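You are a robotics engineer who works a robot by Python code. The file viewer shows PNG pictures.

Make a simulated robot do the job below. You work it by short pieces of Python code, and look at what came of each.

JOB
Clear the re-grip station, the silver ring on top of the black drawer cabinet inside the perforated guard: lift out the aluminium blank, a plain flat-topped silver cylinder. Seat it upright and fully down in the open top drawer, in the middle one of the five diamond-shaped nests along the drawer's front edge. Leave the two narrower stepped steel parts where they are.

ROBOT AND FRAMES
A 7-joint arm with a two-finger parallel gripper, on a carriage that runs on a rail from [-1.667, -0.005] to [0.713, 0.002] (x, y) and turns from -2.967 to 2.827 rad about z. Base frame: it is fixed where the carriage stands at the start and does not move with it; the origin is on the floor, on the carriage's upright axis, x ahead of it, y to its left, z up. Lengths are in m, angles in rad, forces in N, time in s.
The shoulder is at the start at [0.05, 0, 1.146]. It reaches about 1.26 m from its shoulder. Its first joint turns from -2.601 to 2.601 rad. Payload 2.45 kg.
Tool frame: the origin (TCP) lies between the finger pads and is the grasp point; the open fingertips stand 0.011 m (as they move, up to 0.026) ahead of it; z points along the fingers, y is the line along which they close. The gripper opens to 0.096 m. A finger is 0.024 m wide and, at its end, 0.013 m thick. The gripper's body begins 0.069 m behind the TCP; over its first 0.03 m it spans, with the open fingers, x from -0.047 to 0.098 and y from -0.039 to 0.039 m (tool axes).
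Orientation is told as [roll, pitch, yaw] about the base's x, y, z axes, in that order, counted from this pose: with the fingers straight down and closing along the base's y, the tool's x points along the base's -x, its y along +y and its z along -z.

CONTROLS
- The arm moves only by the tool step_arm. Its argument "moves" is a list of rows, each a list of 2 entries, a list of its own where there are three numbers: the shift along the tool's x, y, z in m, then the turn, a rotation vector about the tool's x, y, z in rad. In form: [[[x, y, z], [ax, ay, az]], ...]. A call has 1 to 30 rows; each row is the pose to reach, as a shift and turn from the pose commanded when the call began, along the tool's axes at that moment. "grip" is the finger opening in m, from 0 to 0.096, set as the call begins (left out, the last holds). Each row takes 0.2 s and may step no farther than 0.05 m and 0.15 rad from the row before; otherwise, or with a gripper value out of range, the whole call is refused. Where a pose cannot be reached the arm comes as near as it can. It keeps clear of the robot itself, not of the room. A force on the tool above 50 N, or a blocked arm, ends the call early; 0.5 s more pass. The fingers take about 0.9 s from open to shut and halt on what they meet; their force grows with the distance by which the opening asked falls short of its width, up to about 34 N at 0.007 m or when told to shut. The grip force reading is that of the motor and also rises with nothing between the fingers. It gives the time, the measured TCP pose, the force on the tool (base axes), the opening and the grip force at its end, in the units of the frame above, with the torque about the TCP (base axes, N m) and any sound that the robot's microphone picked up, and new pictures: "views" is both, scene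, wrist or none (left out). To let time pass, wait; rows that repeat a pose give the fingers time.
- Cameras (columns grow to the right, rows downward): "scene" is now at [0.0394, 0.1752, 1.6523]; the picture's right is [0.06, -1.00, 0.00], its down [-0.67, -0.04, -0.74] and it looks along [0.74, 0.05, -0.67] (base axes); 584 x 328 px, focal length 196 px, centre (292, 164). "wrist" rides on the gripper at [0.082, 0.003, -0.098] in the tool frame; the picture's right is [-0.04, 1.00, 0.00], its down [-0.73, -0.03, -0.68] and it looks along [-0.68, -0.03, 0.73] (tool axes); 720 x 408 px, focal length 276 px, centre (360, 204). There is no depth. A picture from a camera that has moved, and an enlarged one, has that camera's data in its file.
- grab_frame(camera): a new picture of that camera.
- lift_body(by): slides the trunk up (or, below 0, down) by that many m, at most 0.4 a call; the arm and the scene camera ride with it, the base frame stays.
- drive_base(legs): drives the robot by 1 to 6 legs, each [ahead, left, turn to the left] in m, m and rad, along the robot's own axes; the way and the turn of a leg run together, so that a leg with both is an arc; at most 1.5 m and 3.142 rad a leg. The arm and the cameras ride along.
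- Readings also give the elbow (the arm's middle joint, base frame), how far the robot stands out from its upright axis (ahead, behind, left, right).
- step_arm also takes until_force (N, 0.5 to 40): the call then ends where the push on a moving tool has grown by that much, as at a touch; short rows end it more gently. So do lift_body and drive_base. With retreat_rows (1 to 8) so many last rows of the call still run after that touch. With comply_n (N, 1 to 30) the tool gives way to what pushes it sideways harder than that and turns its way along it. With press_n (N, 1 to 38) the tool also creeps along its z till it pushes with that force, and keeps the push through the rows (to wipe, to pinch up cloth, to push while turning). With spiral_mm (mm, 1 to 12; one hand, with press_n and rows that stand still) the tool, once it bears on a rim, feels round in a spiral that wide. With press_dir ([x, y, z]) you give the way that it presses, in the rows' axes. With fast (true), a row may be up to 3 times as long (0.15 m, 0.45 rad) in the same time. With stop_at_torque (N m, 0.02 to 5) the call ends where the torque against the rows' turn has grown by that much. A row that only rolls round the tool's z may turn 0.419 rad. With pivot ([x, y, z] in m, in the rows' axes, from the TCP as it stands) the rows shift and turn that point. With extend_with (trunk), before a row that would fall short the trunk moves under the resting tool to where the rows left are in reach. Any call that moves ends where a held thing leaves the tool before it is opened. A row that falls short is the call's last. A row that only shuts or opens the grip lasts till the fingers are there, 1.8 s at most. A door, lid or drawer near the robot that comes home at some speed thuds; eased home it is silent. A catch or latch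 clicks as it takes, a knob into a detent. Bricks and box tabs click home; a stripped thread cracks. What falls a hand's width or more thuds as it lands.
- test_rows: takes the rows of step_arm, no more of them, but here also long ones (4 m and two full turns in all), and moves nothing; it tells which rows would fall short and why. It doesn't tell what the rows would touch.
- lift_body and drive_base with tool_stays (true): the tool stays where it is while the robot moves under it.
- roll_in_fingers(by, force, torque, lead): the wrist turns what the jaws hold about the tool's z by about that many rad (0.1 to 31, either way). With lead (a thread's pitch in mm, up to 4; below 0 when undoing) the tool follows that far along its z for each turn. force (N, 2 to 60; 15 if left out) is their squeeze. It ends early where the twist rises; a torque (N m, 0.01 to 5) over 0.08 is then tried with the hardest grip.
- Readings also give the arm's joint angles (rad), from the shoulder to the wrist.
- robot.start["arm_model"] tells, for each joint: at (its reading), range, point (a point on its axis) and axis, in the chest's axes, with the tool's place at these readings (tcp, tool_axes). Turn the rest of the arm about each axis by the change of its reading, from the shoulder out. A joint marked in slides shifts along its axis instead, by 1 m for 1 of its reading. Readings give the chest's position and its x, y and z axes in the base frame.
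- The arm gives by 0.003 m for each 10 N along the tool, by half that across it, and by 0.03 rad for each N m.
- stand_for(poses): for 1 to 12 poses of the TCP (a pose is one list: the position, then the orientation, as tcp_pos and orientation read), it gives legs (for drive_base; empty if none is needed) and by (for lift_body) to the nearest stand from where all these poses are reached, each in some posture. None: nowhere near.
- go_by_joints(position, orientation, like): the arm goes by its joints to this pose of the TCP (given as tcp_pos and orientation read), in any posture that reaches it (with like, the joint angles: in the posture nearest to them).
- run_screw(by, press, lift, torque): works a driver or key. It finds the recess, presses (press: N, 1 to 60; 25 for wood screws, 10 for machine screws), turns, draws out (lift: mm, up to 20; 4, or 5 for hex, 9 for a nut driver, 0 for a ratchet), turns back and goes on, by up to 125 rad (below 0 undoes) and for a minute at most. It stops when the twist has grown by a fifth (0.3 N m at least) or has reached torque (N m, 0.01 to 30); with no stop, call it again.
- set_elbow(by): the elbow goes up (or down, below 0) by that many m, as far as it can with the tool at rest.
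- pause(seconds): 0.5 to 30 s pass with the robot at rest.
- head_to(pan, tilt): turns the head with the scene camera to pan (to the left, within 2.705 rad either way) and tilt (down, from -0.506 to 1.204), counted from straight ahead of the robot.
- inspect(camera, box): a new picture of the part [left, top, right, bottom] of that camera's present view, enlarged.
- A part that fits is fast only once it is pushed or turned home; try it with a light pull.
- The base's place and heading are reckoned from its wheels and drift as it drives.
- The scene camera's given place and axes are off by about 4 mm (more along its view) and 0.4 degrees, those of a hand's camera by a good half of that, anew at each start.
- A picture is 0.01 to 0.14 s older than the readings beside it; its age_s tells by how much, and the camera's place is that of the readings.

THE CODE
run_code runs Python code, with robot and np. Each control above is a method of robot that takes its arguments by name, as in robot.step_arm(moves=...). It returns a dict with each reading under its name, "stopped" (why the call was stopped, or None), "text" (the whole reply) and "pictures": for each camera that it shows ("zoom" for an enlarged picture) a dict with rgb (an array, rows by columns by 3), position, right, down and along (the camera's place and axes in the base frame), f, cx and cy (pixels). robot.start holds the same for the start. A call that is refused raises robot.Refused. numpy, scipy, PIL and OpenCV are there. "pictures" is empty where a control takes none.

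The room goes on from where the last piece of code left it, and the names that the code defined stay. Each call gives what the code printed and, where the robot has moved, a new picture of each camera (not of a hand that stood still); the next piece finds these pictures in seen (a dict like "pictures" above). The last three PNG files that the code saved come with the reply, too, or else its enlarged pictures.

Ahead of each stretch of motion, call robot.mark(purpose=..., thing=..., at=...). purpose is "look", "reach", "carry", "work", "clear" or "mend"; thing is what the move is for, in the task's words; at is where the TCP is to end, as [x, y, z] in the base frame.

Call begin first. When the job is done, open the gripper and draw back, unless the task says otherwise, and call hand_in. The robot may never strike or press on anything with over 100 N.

Request:
begin()

```text
The code runs in /workdir/runs/start0.
time: 0.0
tcp_pos: [0.6245, -0.3521, 1.2467]
orientation: [-0.001, 0.001, 0.0]
ft_force: [0.1, -0.7, -0.1]
wrist_torque: [0.03, 0.01, 0.04]
width: 0.096
grasp_force: 0.1
joint angles: [0.55, 2.011, 0.141, 0.141, 0.0, -2.011, -0.55]
elbow: [0.5483, -0.3066, 1.4208]
trunk travel left (down, up): [-0.651, 0.059]
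robot x, y, heading: [0.0007, -0.0034, -0.0]
stands out: [0.924, 1.877, 0.305, 0.422]
chest position: [-0.0015, 0.0003, 1.1463]
chest axes: [[1.0, 0.0, 0.0], [0.0, 1.0, 0.0], [0.0, 0.0, 1.0]]
head pan, tilt: [0.063, 0.731]
at 0 s; pictures: scene, wrist
```

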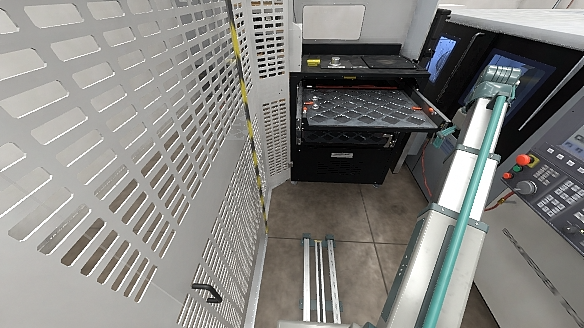

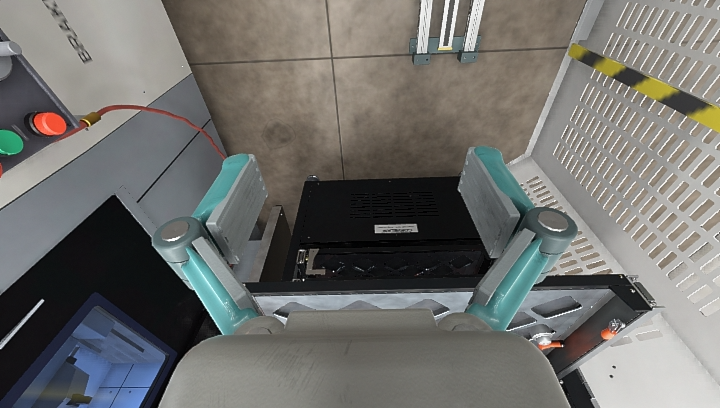

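```python
print({k:(v if k not in('pictures','text') else None) for k,v in robot.start.items()})
for k,p in robot.start['pictures'].items():
    print(k,{a:b for a,b in p.items() if a!='rgb'})
r=robot.inspect(camera='scene',box=[280,30,460,140])
r2=robot.inspect(camera='scene',box=[295,45,385,100])
r3=robot.inspect(camera='scene',box=[295,80,385,135])
print({a:b for a,b in r['pictures']['zoom'].items() if a!='rgb'}, r['pictures']['zoom']['rgb'].shape)
```

```text
{'stopped': None, 'text': None, 'time': 0.0, 'tcp_pos': [0.6245, -0.3521, 1.2467], 'orientation': [-0.001, 0.001, 0.0], 'ft_force': [0.1, -0.7, -0.1], 'wrist_torque': [0.03, 0.01, 0.04], 'width': 0.096, 'grasp_force': 0.1, 'joint angles': [0.55, 2.011, 0.141, 0.141, 0.0, -2.011, -0.55], 'elbow': [0.5483, -0.3066, 1.4208], 'trunk travel left (down, up)': [-0.651, 0.059], 'robot x, y, heading': [0.0007, -0.0034, -0.0], 'stands out': [0.924, 1.877, 0.305, 0.422], 'chest position': [-0.0015, 0.0003, 1.1463], 'chest axes': [[1.0, 0.0, 0.0], [0.0, 1.0, 0.0], [0.0, 0.0, 1.0]], 'head pan, tilt': [0.063, 0.731], 'pictures': None, 'arm_model': {'at': [0.5503, 2.00992, 0.14224, 0.14224, 0.0, -2.00992, -0.5503], 'range': [[-2.56563, 2.56563], [0.66323, 2.40855], [0.0, 0.29671], [0.0, 0.29671], [-2.86234, 2.86234], [-2.00713, 2.00713], [-3.00197, 3.00197]], 'point': [[0.05, 0.0, -0.13], [0.05, 0.0, 0.0], [0.422, -0.2282, 0.205], [0.5472, -0.305, 0.274], [0.5472, -0.305, 0.274], [0.6243, -0.3523, 0.3165], [0.6243, -0.3523, 0.2515]], 'axis': [[0.0, 0.0, -1.0], [-0.5229, -0.8524, 0.0], [0.7715, -0.4733, 0.4252], [0.7715, -0.4733, 0.4252], [0.7715, -0.4733, 0.4252], [-0.5229, -0.8524, 0.0], [0.0, -0.0001, -1.0]], 'slides': [False, False, True, True, False, False, False], 'tcp': [0.6243, -0.3524, 0.0999], 'tool_axes': [[-1.0, 0.0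, 0.0], [0.0, 1.0, -0.0001], [0.0, -0.0001, -1.0]]}}
scene {'position': array([0.0394, 0.1752, 1.6523]), 'right': array([ 0.0621, -0.9981,  0.    ]), 'down': array([-0.6671, -0.0415, -0.7438]), 'along': array([ 0.7424,  0.0462, -0.6684]), 'f': 196.3, 'cx': 292.0, 'cy': 164.0, 'age_s': 0.033}
wrist {'position': array([ 0.5423, -0.3491,  1.3418]), 'right': array([0.0405, 0.9992, 0.0012]), 'down': array([ 0.7334, -0.0306,  0.6792]), 'along': array([ 0.6786, -0.0266, -0.7339]), 'f': 276.3, 'cx': 360.0, 'cy': 204.0, 'age_s': 0.022}
{'position': array([0.0394, 0.1752, 1.6523]), 'right': array([ 0.0621, -0.9981,  0.    ]), 'down': array([-0.6671, -0.0415, -0.7438]), 'along': array([ 0.7424,  0.0462, -0.6684]), 'f': 585.3, 'cx': 59.4, 'cy': 399.6, 'age_s': 0.033} (328, 584, 3)
at 0 s; pictures: 002_zoom.png, 003_zoom.png, 004_zoom.png
```

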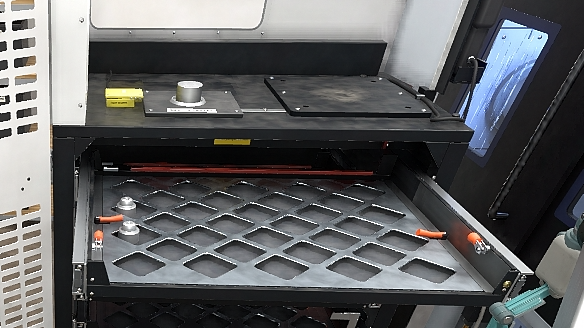

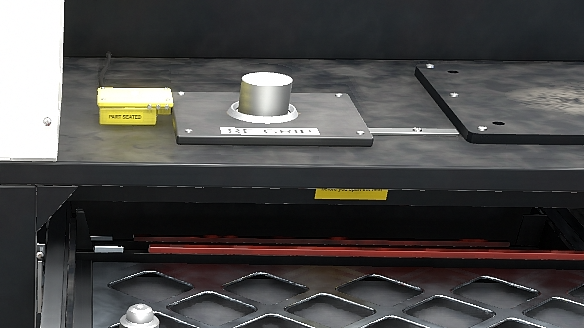

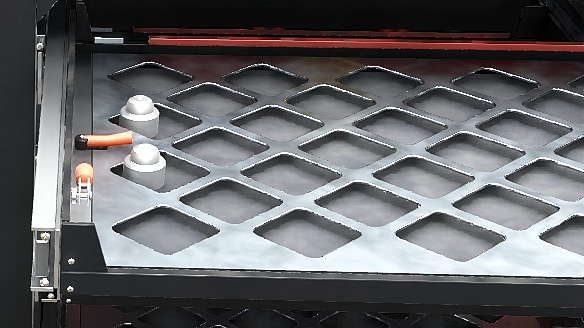

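```python
from PIL import Image
import cv2
def ray(p,u,v):
    d=np.array(p['along'])+np.array(p['right'])*(u-p['cx'])/p['f']+np.array(p['down'])*(v-p['cy'])/p['f']
    return np.array(p['position']),d/np.linalg.norm(d)
def onz(p,u,v,z):
    o,d=ray(p,u,v); return o+d*(z-o[2])/d[2]
def proj(p,X):
    d=np.array(X)-p['position']; M=np.array([p['right'],p['down'],p['along']]).T
    c=np.linalg.solve(M,d)
    return np.array([p['cx']+p['f']*c[0]/c[2],p['cy']+p['f']*c[1]/c[2]])
def tri(*obs):
    A=np.zeros((3,3));b=np.zeros(3)
    for p,u,v in obs:
        o,d=ray(p,u,v);M=np.eye(3)-np.outer(d,d);A+=M;b+=M@o
    X=np.linalg.solve(A,b)
    return X,[np.round(proj(p,X)-[u,v],1) for p,u,v in obs]
def save(p,name,s=2):
    im=Image.fromarray(p['rgb']); im.resize((int(im.width*s),int(im.height*s)),Image.BICUBIC).save(name)
np.set_printoptions(precision=4,suppress=True)
S0=robot.start['pictures']['scene'];W0=robot.start['pictures']['wrist']
sA=r['pictures']['zoom'];sB=r2['pictures']['zoom'];sC=r3['pictures']['zoom']
wA=robot.inspect(camera='wrist',box=[490,260,670,362])['pictures']['zoom']
wB=robot.inspect(camera='wrist',box=[240,230,500,340])['pictures']['zoom']
save(sC,'a.png');save(wA,'b.png',1.6);save(wB,'c.png',1.6)
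```

```text
at 0 s; pictures: a.png, b.png, c.png
```

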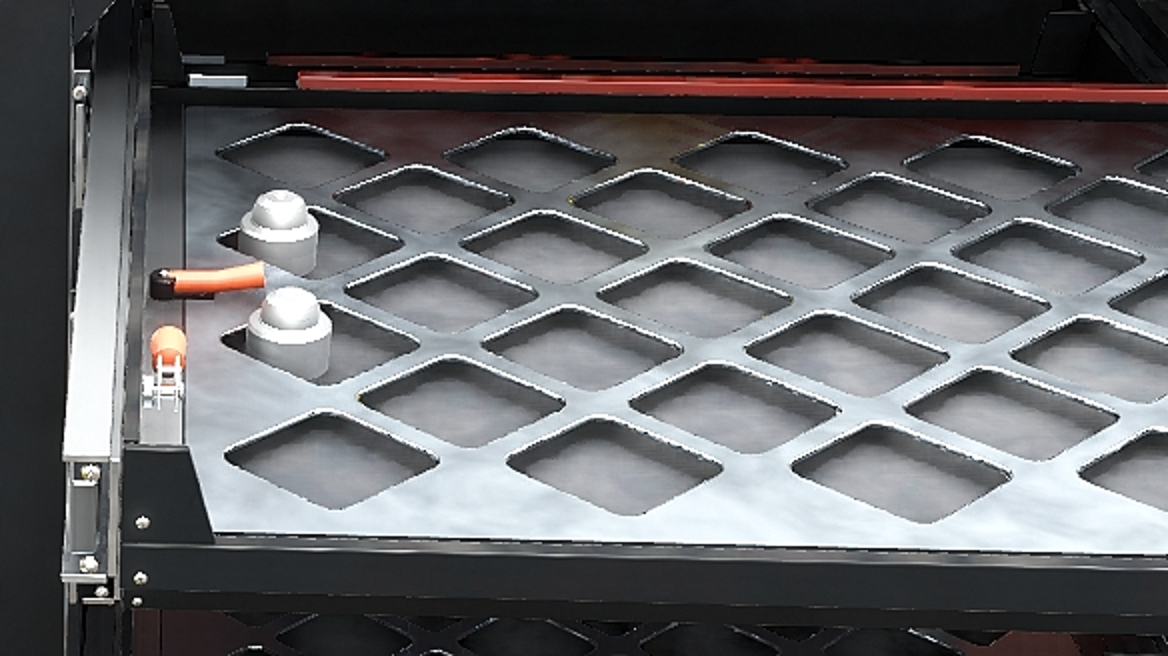

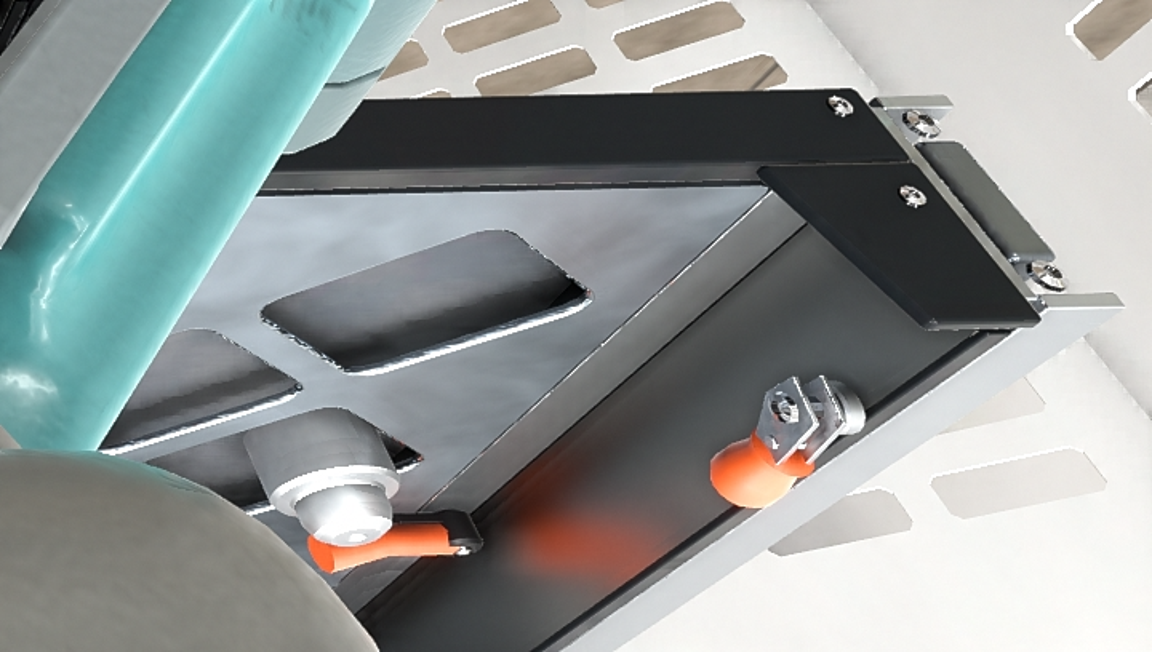

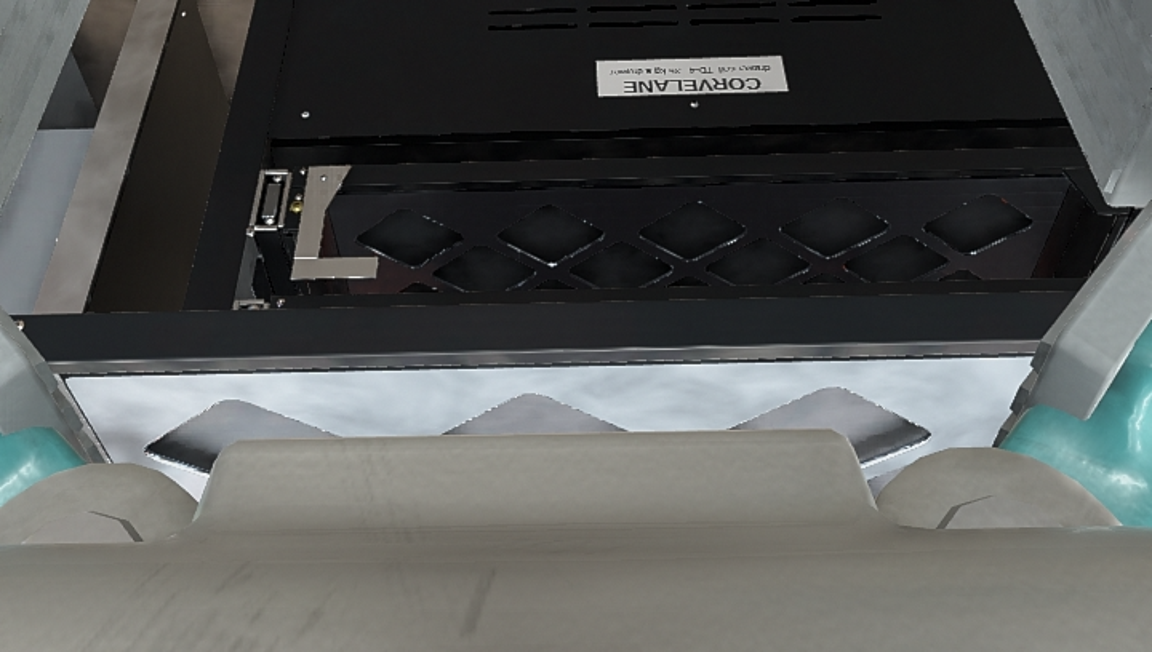

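```python
for n,a,b,w in [('step',(290,293),(355,537),wA),('scr',(142,522),(912,196),wA),('scr2',(140,578),(840,105),wA),('n1L',(223,457),(593,296),wA),('n1R',(440,462),(261,315),wA),('n1F',(335,510),(503,229),wA),('n1B',(326,409),(352,375),wA),('n3F',(927,523),(835,387),wB),('n3L',(791,467),(931,435),wB)]:
    print(n,tri((sC,a[0]/2,a[1]/2),(w,b[0]/1.6,b[1]/1.6)))
save(sA,'a.png');save(sB,'b.png')
t=robot.inspect(camera='scene',box=[220,0,500,158])['pictures']['zoom'];save(t,'c.png');sD=t
```

```text
step (array([1.3029, 0.0954, 1.0655]), [array([ 0.3, -1.3]), array([-0.3, -2.5])])
scr (array([1.0644, 0.174 , 1.0544]), [array([ 0.1, -1.2]), array([-0.6, -2.4])])
scr2 (array([1.0641, 0.1739, 1.0222]), [array([ 0., -1.]), array([-0.5, -1.9])])
n1L (array([1.1589, 0.1326, 1.039 ]), [array([ 0.1, -0.5]), array([-0.2, -1. ])])
n1R (array([1.1636, 0.0179, 1.0394]), [array([ 0.3, -2.2]), array([-0.6, -4.2])])
n1F (array([1.1059, 0.0758, 1.0405]), [array([ 0.1, -1. ]), array([-0.4, -2. ])])
n1B (array([1.2224, 0.0755, 1.0363]), [array([ 0.2, -1.3]), array([-0.3, -2.5])])
n3F (array([ 1.1088, -0.2223,  1.0404]), [array([-0.1,  0.4]), array([0. , 0.6])])
n3L (array([ 1.1648, -0.165 ,  1.0388]), [array([-0.1,  0.6]), array([0. , 0.8])])
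at 0 s; pictures: a.png, b.png, c.png
```

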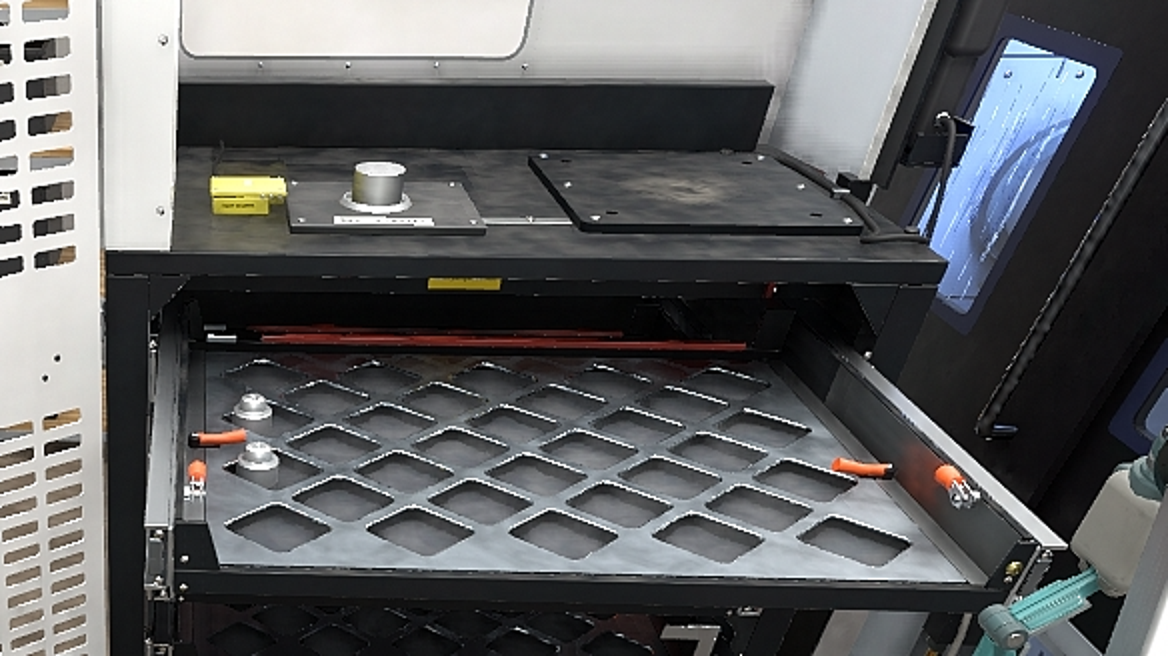

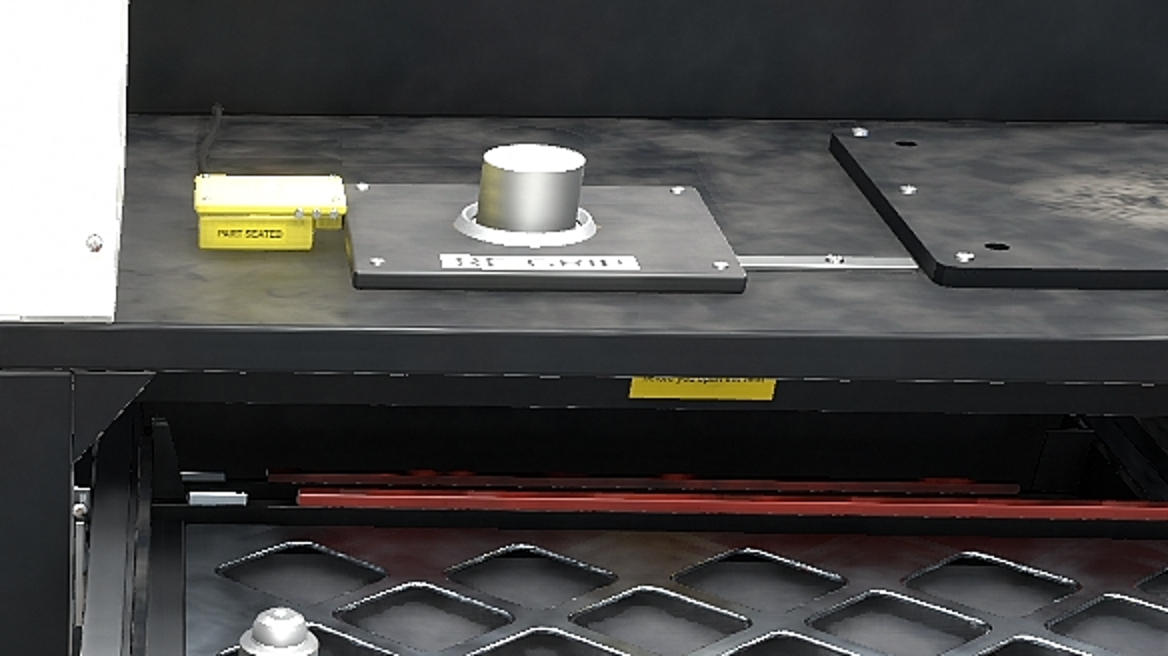

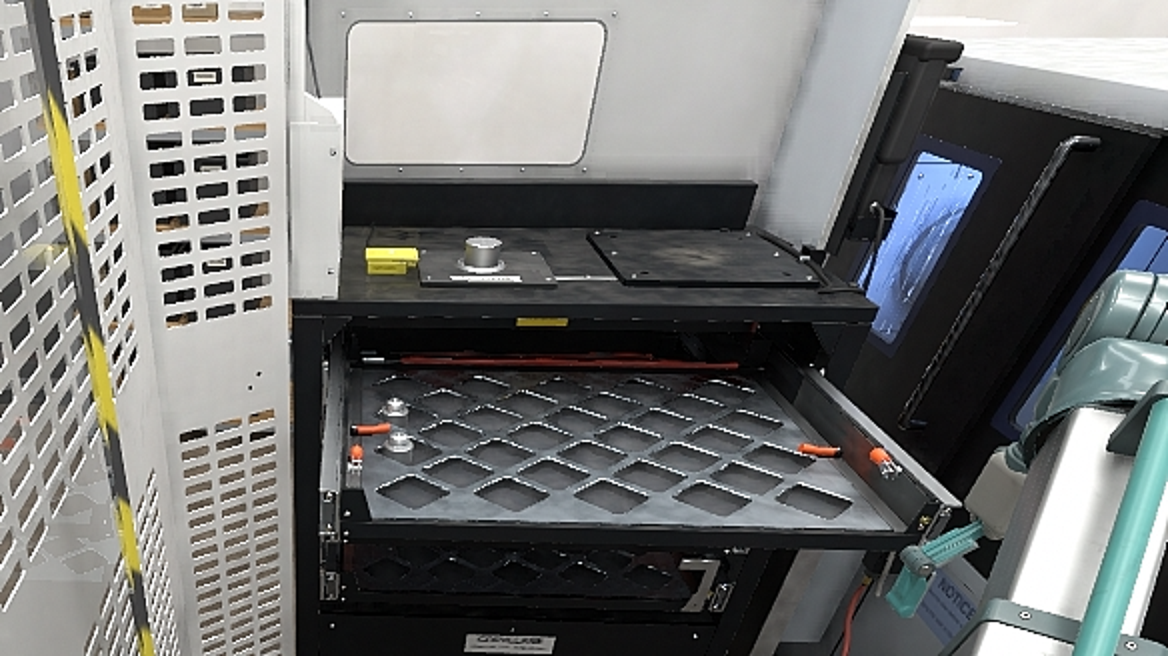

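```python
print('label',tri((sD,466/2,634/2),(wB,789/1.6,92/1.6)),tri((sD,556/2,636/2),(wB,597/1.6,97/1.6)))
print('screw',tri((sD,696/2,636/2),(wB,305/1.6,115/1.6)))
def onx(p,u,v,x):
    o,d=ray(p,u,v); return o+d*(x-o[0])/d[0]
def ony(p,u,v,y):
    o,d=ray(p,u,v); return o+d*(y-o[1])/d[1]
for u,v in [(277,528),(420,531),(563,534),(708,537),(855,540),(218,563),(968,582),(207,351),(770,360)]:
    print(onz(sA,u/2,v/2,1.039))
print('rail R front',onx(sA,1066/2,547/2,1.064))
for x in (1.45,1.5,1.55,1.6):
    print(x,onx(sA,108/2,252/2,x),onx(sA,947/2,262/2,x),onx(sA,850/2,347/2,x))
for z in (1.2,1.22,1.24,1.26,1.28,1.3):
    a=onz(sB,483/2,157/2,z);b=onz(sB,586/2,159/2,z)
    print(z,(a+b)/2,np.linalg.norm(a-b),onz(sB,526/2,224/2,z))
```

```text
label (array([ 1.5387, -0.1132,  0.4713]), [array([-0. , -0.2]), array([-0.1, -0.5])]) (array([ 1.5361, -0.3182,  0.4754]), [array([0. , 0.2]), array([0.1, 0.5])])
screw (array([ 1.5392, -0.631 ,  0.4877]), [array([0.1, 0.4]), array([0.2, 0.9])])
[1.1587 0.0774 1.039 ]
[ 1.1616 -0.0725  1.039 ]
[ 1.1646 -0.2213  1.039 ]
[ 1.1676 -0.371   1.039 ]
[ 1.1707 -0.5217  1.039 ]
[1.0833 0.1397 1.039 ]
[ 1.0931 -0.5997  1.039 ]
[1.6421 0.1542 1.039 ]
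[ 1.6576 -0.6021  1.039 ]
rail R front [ 1.064  -0.6482  1.0963]
1.45 [1.45   0.2753 1.2229] [ 1.45   -0.6523  1.23  ] [ 1.45   -0.5868  1.1349]
1.5 [1.5    0.2789 1.2077] [ 1.5    -0.6817  1.215 ] [ 1.5    -0.6138  1.1165]
1.55 [1.55   0.2824 1.1925] [ 1.55   -0.711   1.2001] [ 1.55   -0.6408  1.0982]
1.6 [1.6    0.286  1.1773] [ 1.6    -0.7403  1.1851] [ 1.6    -0.6679  1.0799]
1.2 [ 1.9248 -0.0858  1.2   ] 0.07364903615646809 [ 1.758 -0.063  1.2  ]
1.22 [ 1.8414 -0.0742  1.22  ] 0.07039239073721233 [ 1.682  -0.0525  1.22  ]
1.24 [ 1.7581 -0.0627  1.24  ] 0.06713574531795664 [ 1.606  -0.0419  1.24  ]
1.26 [ 1.6747 -0.0511  1.26  ] 0.06387909989870094 [ 1.53   -0.0314  1.26  ]
1.28 [ 1.5913 -0.0396  1.28  ] 0.06062245447944519 [ 1.454  -0.0209  1.28  ]
1.3 [ 1.5079 -0.0281  1.3   ] 0.05736580906018949 [ 1.378  -0.0103  1.3   ]
at 0 s; pictures: none, as the robot has not moved
```

```python
print('button',tri((S0,523,160),(W0,48,124)))
print(robot.stand_for(poses=[[1.70,-0.055,1.245,0,0,0],[1.70,-0.055,1.30,0,0,0],[1.165,-0.222,1.06,0,0,0],[1.165,-0.222,1.12,0,0,0]])['text'])
sE=robot.inspect(camera='scene',box=[320,52,352,70])['pictures']['zoom'];save(sE,'a.png')
sF=robot.inspect(camera='scene',box=[346,108,386,131])['pictures']['zoom'];save(sF,'b.png')
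sG=robot.inspect(camera='scene',box=[334,68,366,86])['pictures']['zoom'];save(sG,'c.png')
print(sE['f'],sF['f'])
```

```text
button (array([ 0.6034, -0.5608,  1.1998]), [array([-11.2,   1.4]), array([-69.9,  -2.5])])
legs: None
by: None
3140.6 2799.2
at 0 s; pictures: scene, wrist, a.png, b.png, c.png
```

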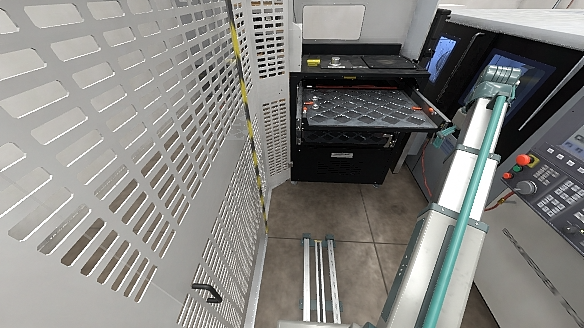

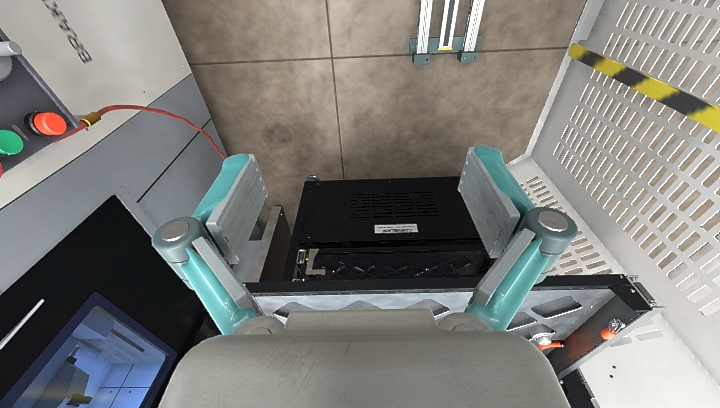

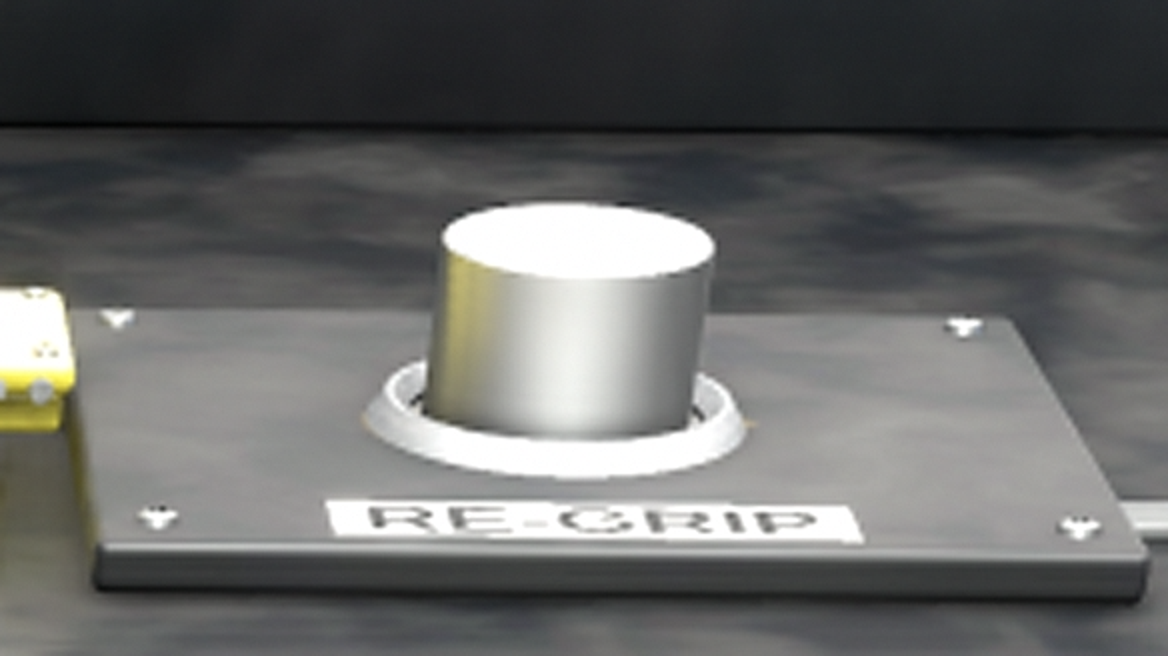

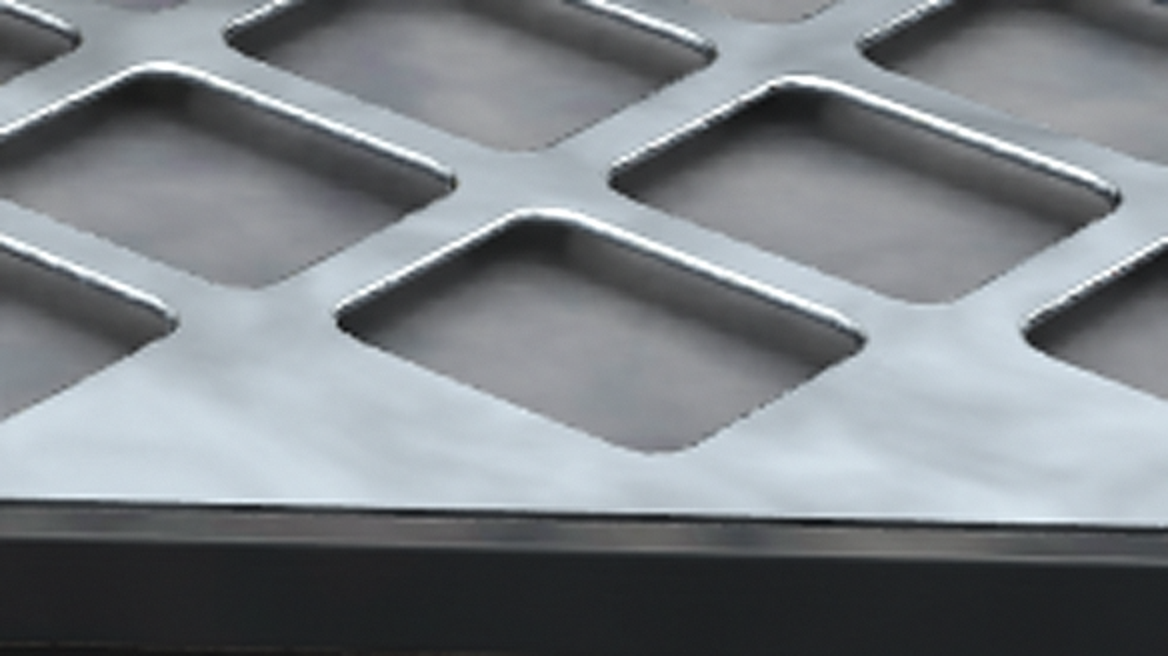

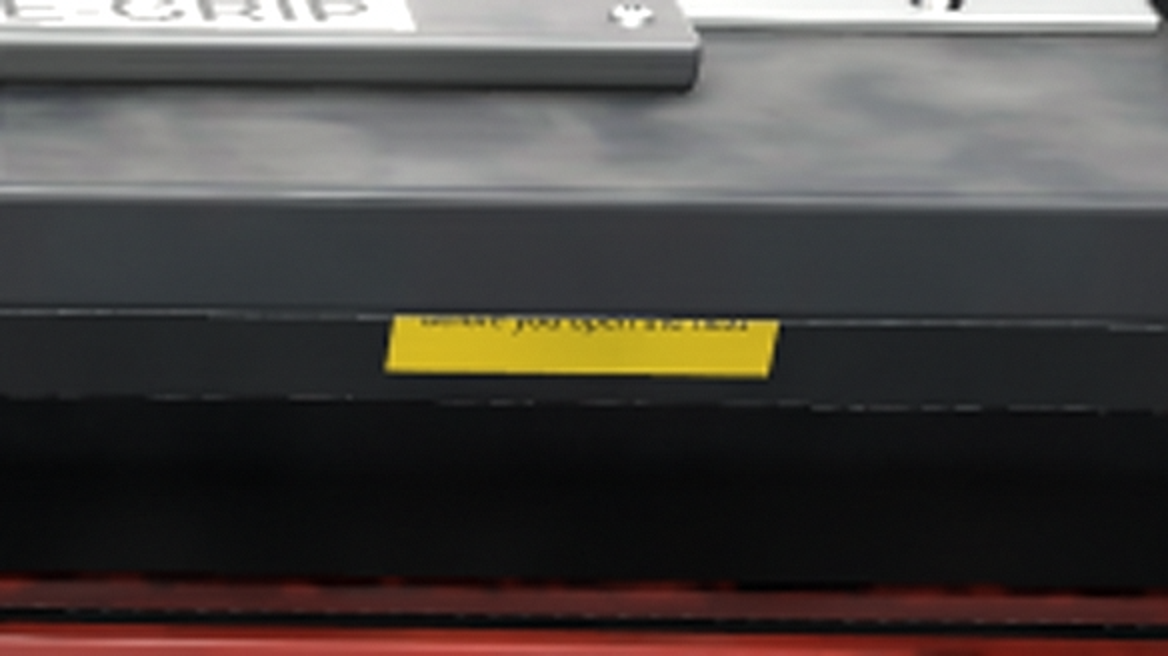

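```python
print('button',tri((S0,508,175),(W0,48,124)),tri((S0,516,168),(W0,8,143)))
for ps in ([[1.70,-0.055,1.245,0,0,0]],[[1.70,-0.055,1.28,0,0,0]],[[1.70,-0.055,1.30,0,0,0]],[[1.66,-0.055,1.30,0,0,0]],[[1.62,-0.055,1.30,0,0,0]],[[1.165,-0.222,1.06,0,0,0]],[[1.165,-0.222,1.06,0,0,0],[1.165,-0.222,1.12,0,0,0]],[[1.165,-0.222,1.06,0,0,0],[1.66,-0.055,1.25,0,0,0]]):
    print(ps,robot.stand_for(poses=ps)['text'].replace('\n',' '))
```

```text
button (array([ 0.6592, -0.669 ,  1.0828]), [array([-0.3,  0.1]), array([-1.3,  0.1])]) (array([ 0.6571, -0.6689,  1.1238]), [array([-0.3,  0.1]), array([-1.3,  0.3])])
[[1.7, -0.055, 1.245, 0, 0, 0]] legs: None by: None
[[1.7, -0.055, 1.28, 0, 0, 0]] legs: None by: None
[[1.7, -0.055, 1.3, 0, 0, 0]] legs: None by: None
[[1.66, -0.055, 1.3, 0, 0, 0]] legs: [[0.7106, 0.0022, 0.0]] by: 0.0
[[1.62, -0.055, 1.3, 0, 0, 0]] legs: [[0.7106, 0.0022, 0.0]] by: 0.0
[[1.165, -0.222, 1.06, 0, 0, 0]] legs: [[0.372, 0.0011, 0.0]] by: 0.0
[[1.165, -0.222, 1.06, 0, 0, 0], [1.165, -0.222, 1.12, 0, 0, 0]] legs: [[0.372, 0.0011, 0.0]] by: 0.0
[[1.165, -0.222, 1.06, 0, 0, 0], [1.66, -0.055, 1.25, 0, 0, 0]] legs: [[0.7106, 0.0022, 0.0]] by: 0.0
at 0 s; pictures: scene, wrist
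```

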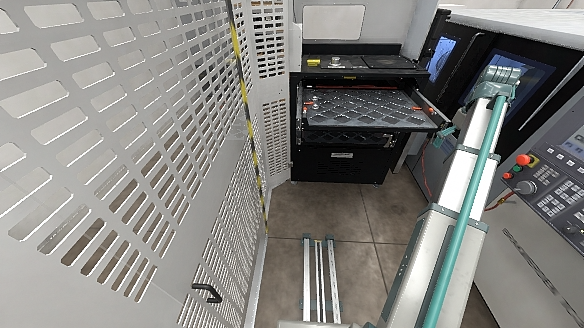

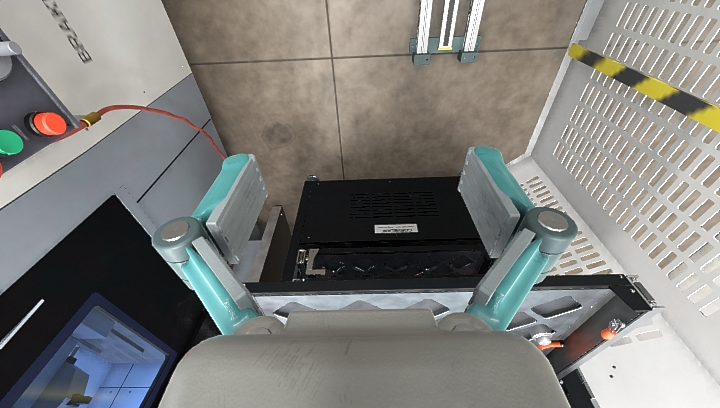

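```python
print(onz(S0,268,236,0),onz(S0,272,190,0),onz(S0,252,325,0))
robot.mark(purpose='reach',thing='aluminium blank in the re-grip station',at=[1.335,-0.35,1.247])
d=robot.drive_base(legs=[[0.7106,0.0022,0.0]])
print(d['text'])
```

```text
[0.8998 0.4438 0.    ] [1.4349 0.482  0.    ] [0.2754 0.4538 0.    ]
time: 3.9
tcp_pos: [1.3334, -0.353, 1.2471]
orientation: [0.001, 0.001, -0.003]
ft_force: [0.2, -0.7, 0.0]
wrist_torque: [-0.03, 0.04, -0.02]
width: 0.096
grasp_force: 0.0
joint angles: [0.55, 2.011, 0.141, 0.143, 0.0, -2.011, -0.55]
elbow: [1.2571, -0.3054, 1.4167]
trunk travel left (down, up): [-0.651, 0.059]
robot x, y, heading: [0.7099, -0.0006, -0.003]
stands out: [0.675, 2.588, 0.306, 0.422]
chest position: [0.7106, 0.0033, 1.1461]
chest axes: [[1.0, -0.0031, 0.0001], [0.0031, 1.0, -0.0001], [-0.0001, 0.0001, 1.0]]
head pan, tilt: [0.063, 0.731]
at 4 s; pictures: scene, wrist
```

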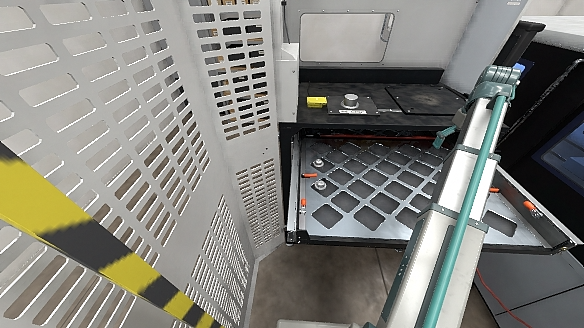

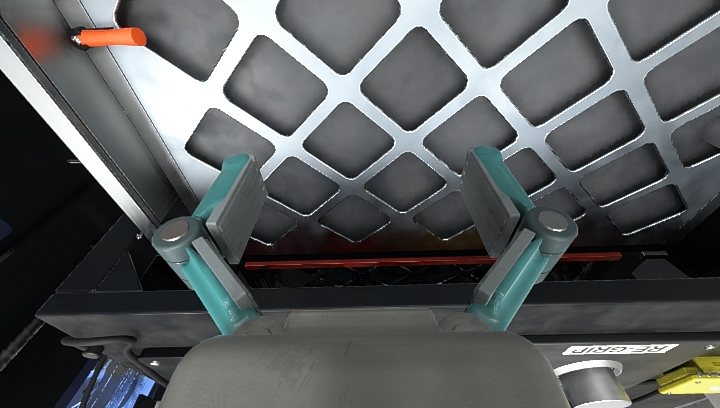

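```python
S1=seen['scene'];W1=seen['wrist']
s1A=robot.inspect(camera='scene',box=[322,86,384,121])['pictures']['zoom'];save(s1A,'a.png')
w1A=robot.inspect(camera='wrist',box=[540,306,720,408])['pictures']['zoom'];save(w1A,'b.png',1.6)
s1B=robot.inspect(camera='scene',box=[290,150,450,240])['pictures']['zoom'];save(s1B,'c.png')
```

```text
at 4 s; pictures: a.png, b.png, c.png
```

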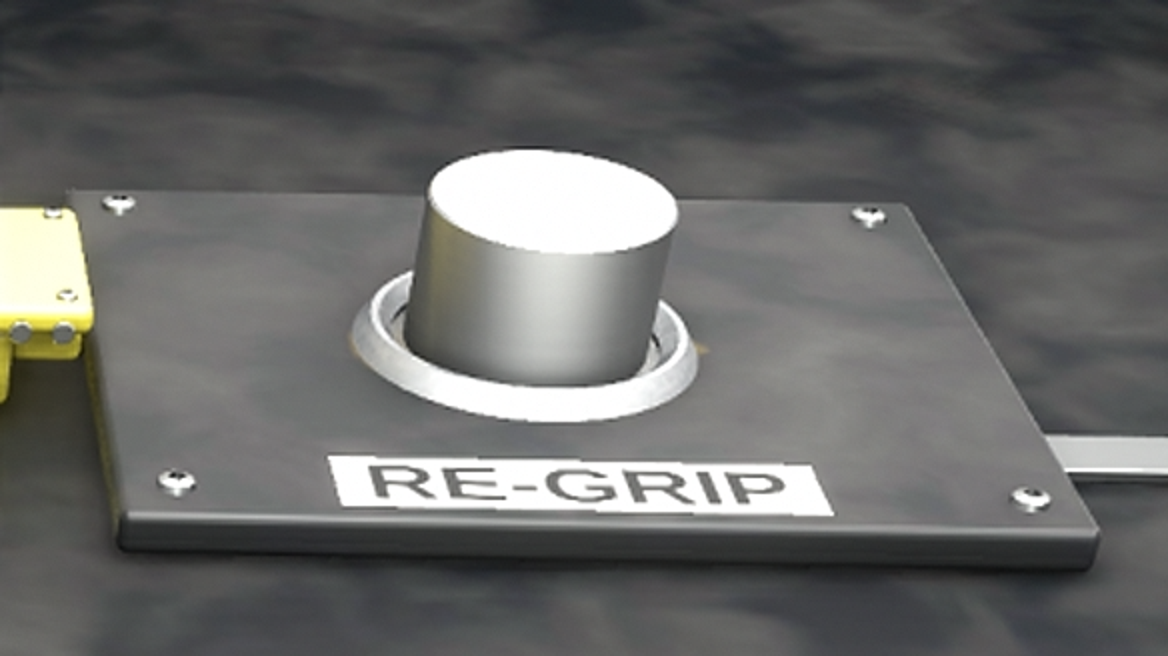

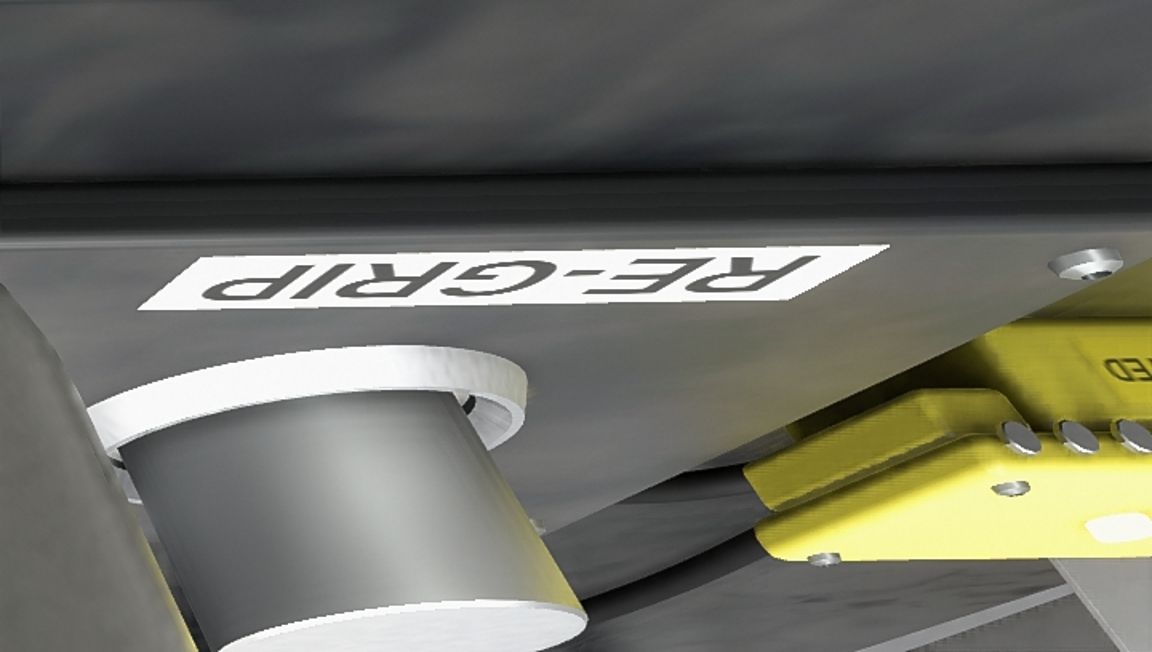

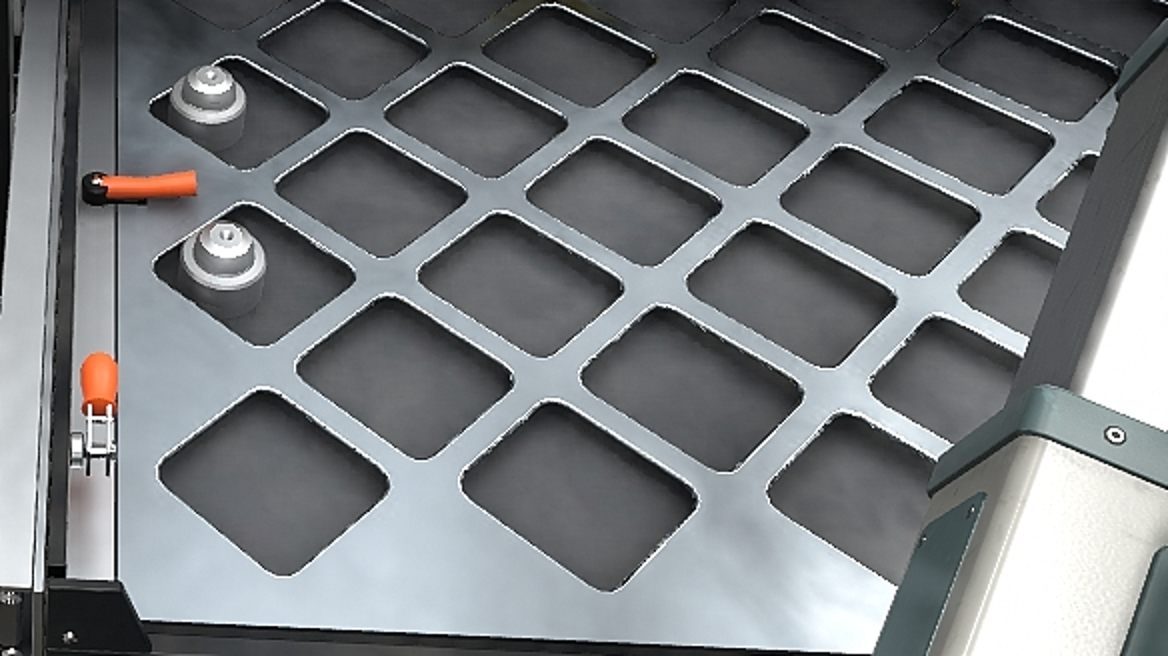

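```python
from scipy.optimize import least_squares
for n,a,b,c in [('FL',(338,506),(889,245),(335,535)),('BL',(329,456),(789,299),(326,500)),('FR',(833,516),(201,258),(864,543)),('BR',(811,466),(137,310),(851,507)),('scr',(177,476),(1096,274),(157,513))]:
    print(n,tri((s1A,a[0]/2,a[1]/2),(w1A,b[0]/1.6,b[1]/1.6)),tri((s1A,a[0]/2,a[1]/2),(sE,c[0]/2,c[1]/2))[0])
def circ(P):
    P=np.array(P)[:,:2];A=np.c_[2*P,np.ones(len(P))];s=np.linalg.lstsq(A,(P**2).sum(1),rcond=None)[0]
    R=np.sqrt(s[2]+s[0]**2+s[1]**2);return s[:2],R,np.std(np.linalg.norm(P-s[:2],axis=1))
def contour(p,seed,th=235):
    m=(p['rgb'].min(2)>th).astype(np.uint8)
    m=cv2.morphologyEx(m,cv2.MORPH_OPEN,np.ones((3,3),np.uint8))
    n,l=cv2.connectedComponents(m);mm=(l==l[seed[1],seed[0]]).astype(np.uint8)
    c=max(cv2.findContours(mm,cv2.RETR_EXTERNAL,cv2.CHAIN_APPROX_NONE)[0],key=len)[:,0,:]+0.5
    return c
c1=contour(s1A,(275,100));c0=contour(sE,(290,120))
cw=np.array([(222,650),(260,632),(320,616),(400,604),(480,600),(550,604),(587,620),(570,638),(530,651)])/1.6
for z in (1.25,1.255,1.26,1.265,1.27,1.275):
    print(z,circ([onz(s1A,u,v,z) for u,v in c1]),circ([onz(sE,u,v,z) for u,v in c0]),circ([onz(w1A,u,v,z) for u,v in cw]))
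for n,a,c in [('n1L',(156,472),(223,457)),('n1R',(391,486),(440,462)),('n1F',(284,577),(335,510)),('n3L',(766,493),(791,467)),('n3B',(848,409),(877,423))]:
    print(n,tri((s1B,a[0]/2,a[1]/2),(sC,c[0]/2,c[1]/2)))
```

```text
FL (array([1.6009, 0.0044, 1.2184]), [array([ 0.2, -0.8]), array([-0.5, -1.6])]) [1.608  0.0039 1.2139]
BL (array([1.6261, 0.0038, 1.219 ]), [array([ 0.1, -0.4]), array([-0.2, -0.8])]) [1.6333 0.0037 1.2146]
FR (array([ 1.6014, -0.1167,  1.2189]), [array([ 0.1, -0.3]), array([-0.1, -0.5])]) [ 1.6058 -0.1169  1.2155]
BR (array([ 1.6272, -0.1168,  1.219 ]), [array([-0.,  0.]), array([0. , 0.1])]) [ 1.6322 -0.1173  1.2158]
scr (array([1.6086, 0.0439, 1.2213]), [array([ 0.1, -0.6]), array([-0.4, -1.1])]) [1.6199 0.0436 1.2148]
1.25 (array([ 1.7128, -0.0605]), np.float64(0.03176596950530504), np.float64(0.0005533639937803789)) (array([ 1.7145, -0.0566]), np.float64(0.03124237831361955), np.float64(0.0008637461074429786)) (array([ 1.7391, -0.0275]), np.float64(0.035888865279279945), np.float64(0.0008498285500943332))
1.255 (array([ 1.7009, -0.0575]), np.float64(0.03137116501230462), np.float64(0.0005464864895077014)) (array([ 1.6937, -0.0537]), np.float64(0.03085408129261165), np.float64(0.0008530110079221283)) (array([ 1.7129, -0.0448]), np.float64(0.03396142890550604), np.float64(0.0008041879190474391))
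1.26 (array([ 1.6889, -0.0545]), np.float64(0.03097636051929483), np.float64(0.0005396089852350079)) (array([ 1.6728, -0.0509]), np.float64(0.030465784271552145), np.float64(0.0008422759084013595)) (array([ 1.6867, -0.062 ]), np.float64(0.0320339925317479), np.float64(0.0007585472880005436))
1.265 (array([ 1.6769, -0.0516]), np.float64(0.030581556026388085), np.float64(0.0005327314809623237)) (array([ 1.652, -0.048]), np.float64(0.03007748725051393), np.float64(0.0008315408088805251)) (array([ 1.6605, -0.0792]), np.float64(0.030106556158015958), np.float64(0.0007129066569532419))
1.27 (array([ 1.665 , -0.0486]), np.float64(0.030186751533394465), np.float64(0.0005258539766896308)) (array([ 1.6312, -0.0451]), np.float64(0.029689190229456052), np.float64(0.0008208057093597256)) (array([ 1.6343, -0.0964]), np.float64(0.028179119784223286), np.float64(0.0006672660259067839))
1.275 (array([ 1.653 , -0.0457]), np.float64(0.02979194704038033), np.float64(0.0005189764724169568)) (array([ 1.6104, -0.0422]), np.float64(0.029300893208422434), np.float64(0.000810070609838888)) (array([ 1.6081, -0.1136]), np.float64(0.026251683410519377), np.float64(0.0006216253948590862))
n1L (array([1.1619, 0.132 , 1.0368]), [array([-0.5, -0. ]), array([ 0.5, -0. ])])
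n1R (array([1.1584, 0.0175, 1.04  ]), [array([-1.3,  0.1]), array([ 1.2, -0.2])])
n1F (array([1.1064, 0.0743, 1.0394]), [array([-1.7,  0.1]), array([ 1.5, -0.2])])
n3L (array([ 1.1653, -0.166 ,  1.0397]), [array([-1.1,  0.3]), array([ 1. , -0.4])])
n3B (array([ 1.2178, -0.2228,  1.04  ]), [array([-2.6,  0.7]), array([ 2.3, -1.1])])
at 4 s; pictures: none, as the robot has not moved
```

```python
s1C=robot.inspect(camera='scene',box=[300,172,348,199])['pictures']['zoom'];save(s1C,'a.png')
s1D=robot.inspect(camera='scene',box=[298,151,346,178])['pictures']['zoom'];save(s1D,'b.png')
w1B=robot.inspect(camera='wrist',box=[560,90,720,181])['pictures']['zoom'];save(w1B,'c.png',1.6)
```

```text
at 4 s; pictures: a.png, b.png, c.png
```

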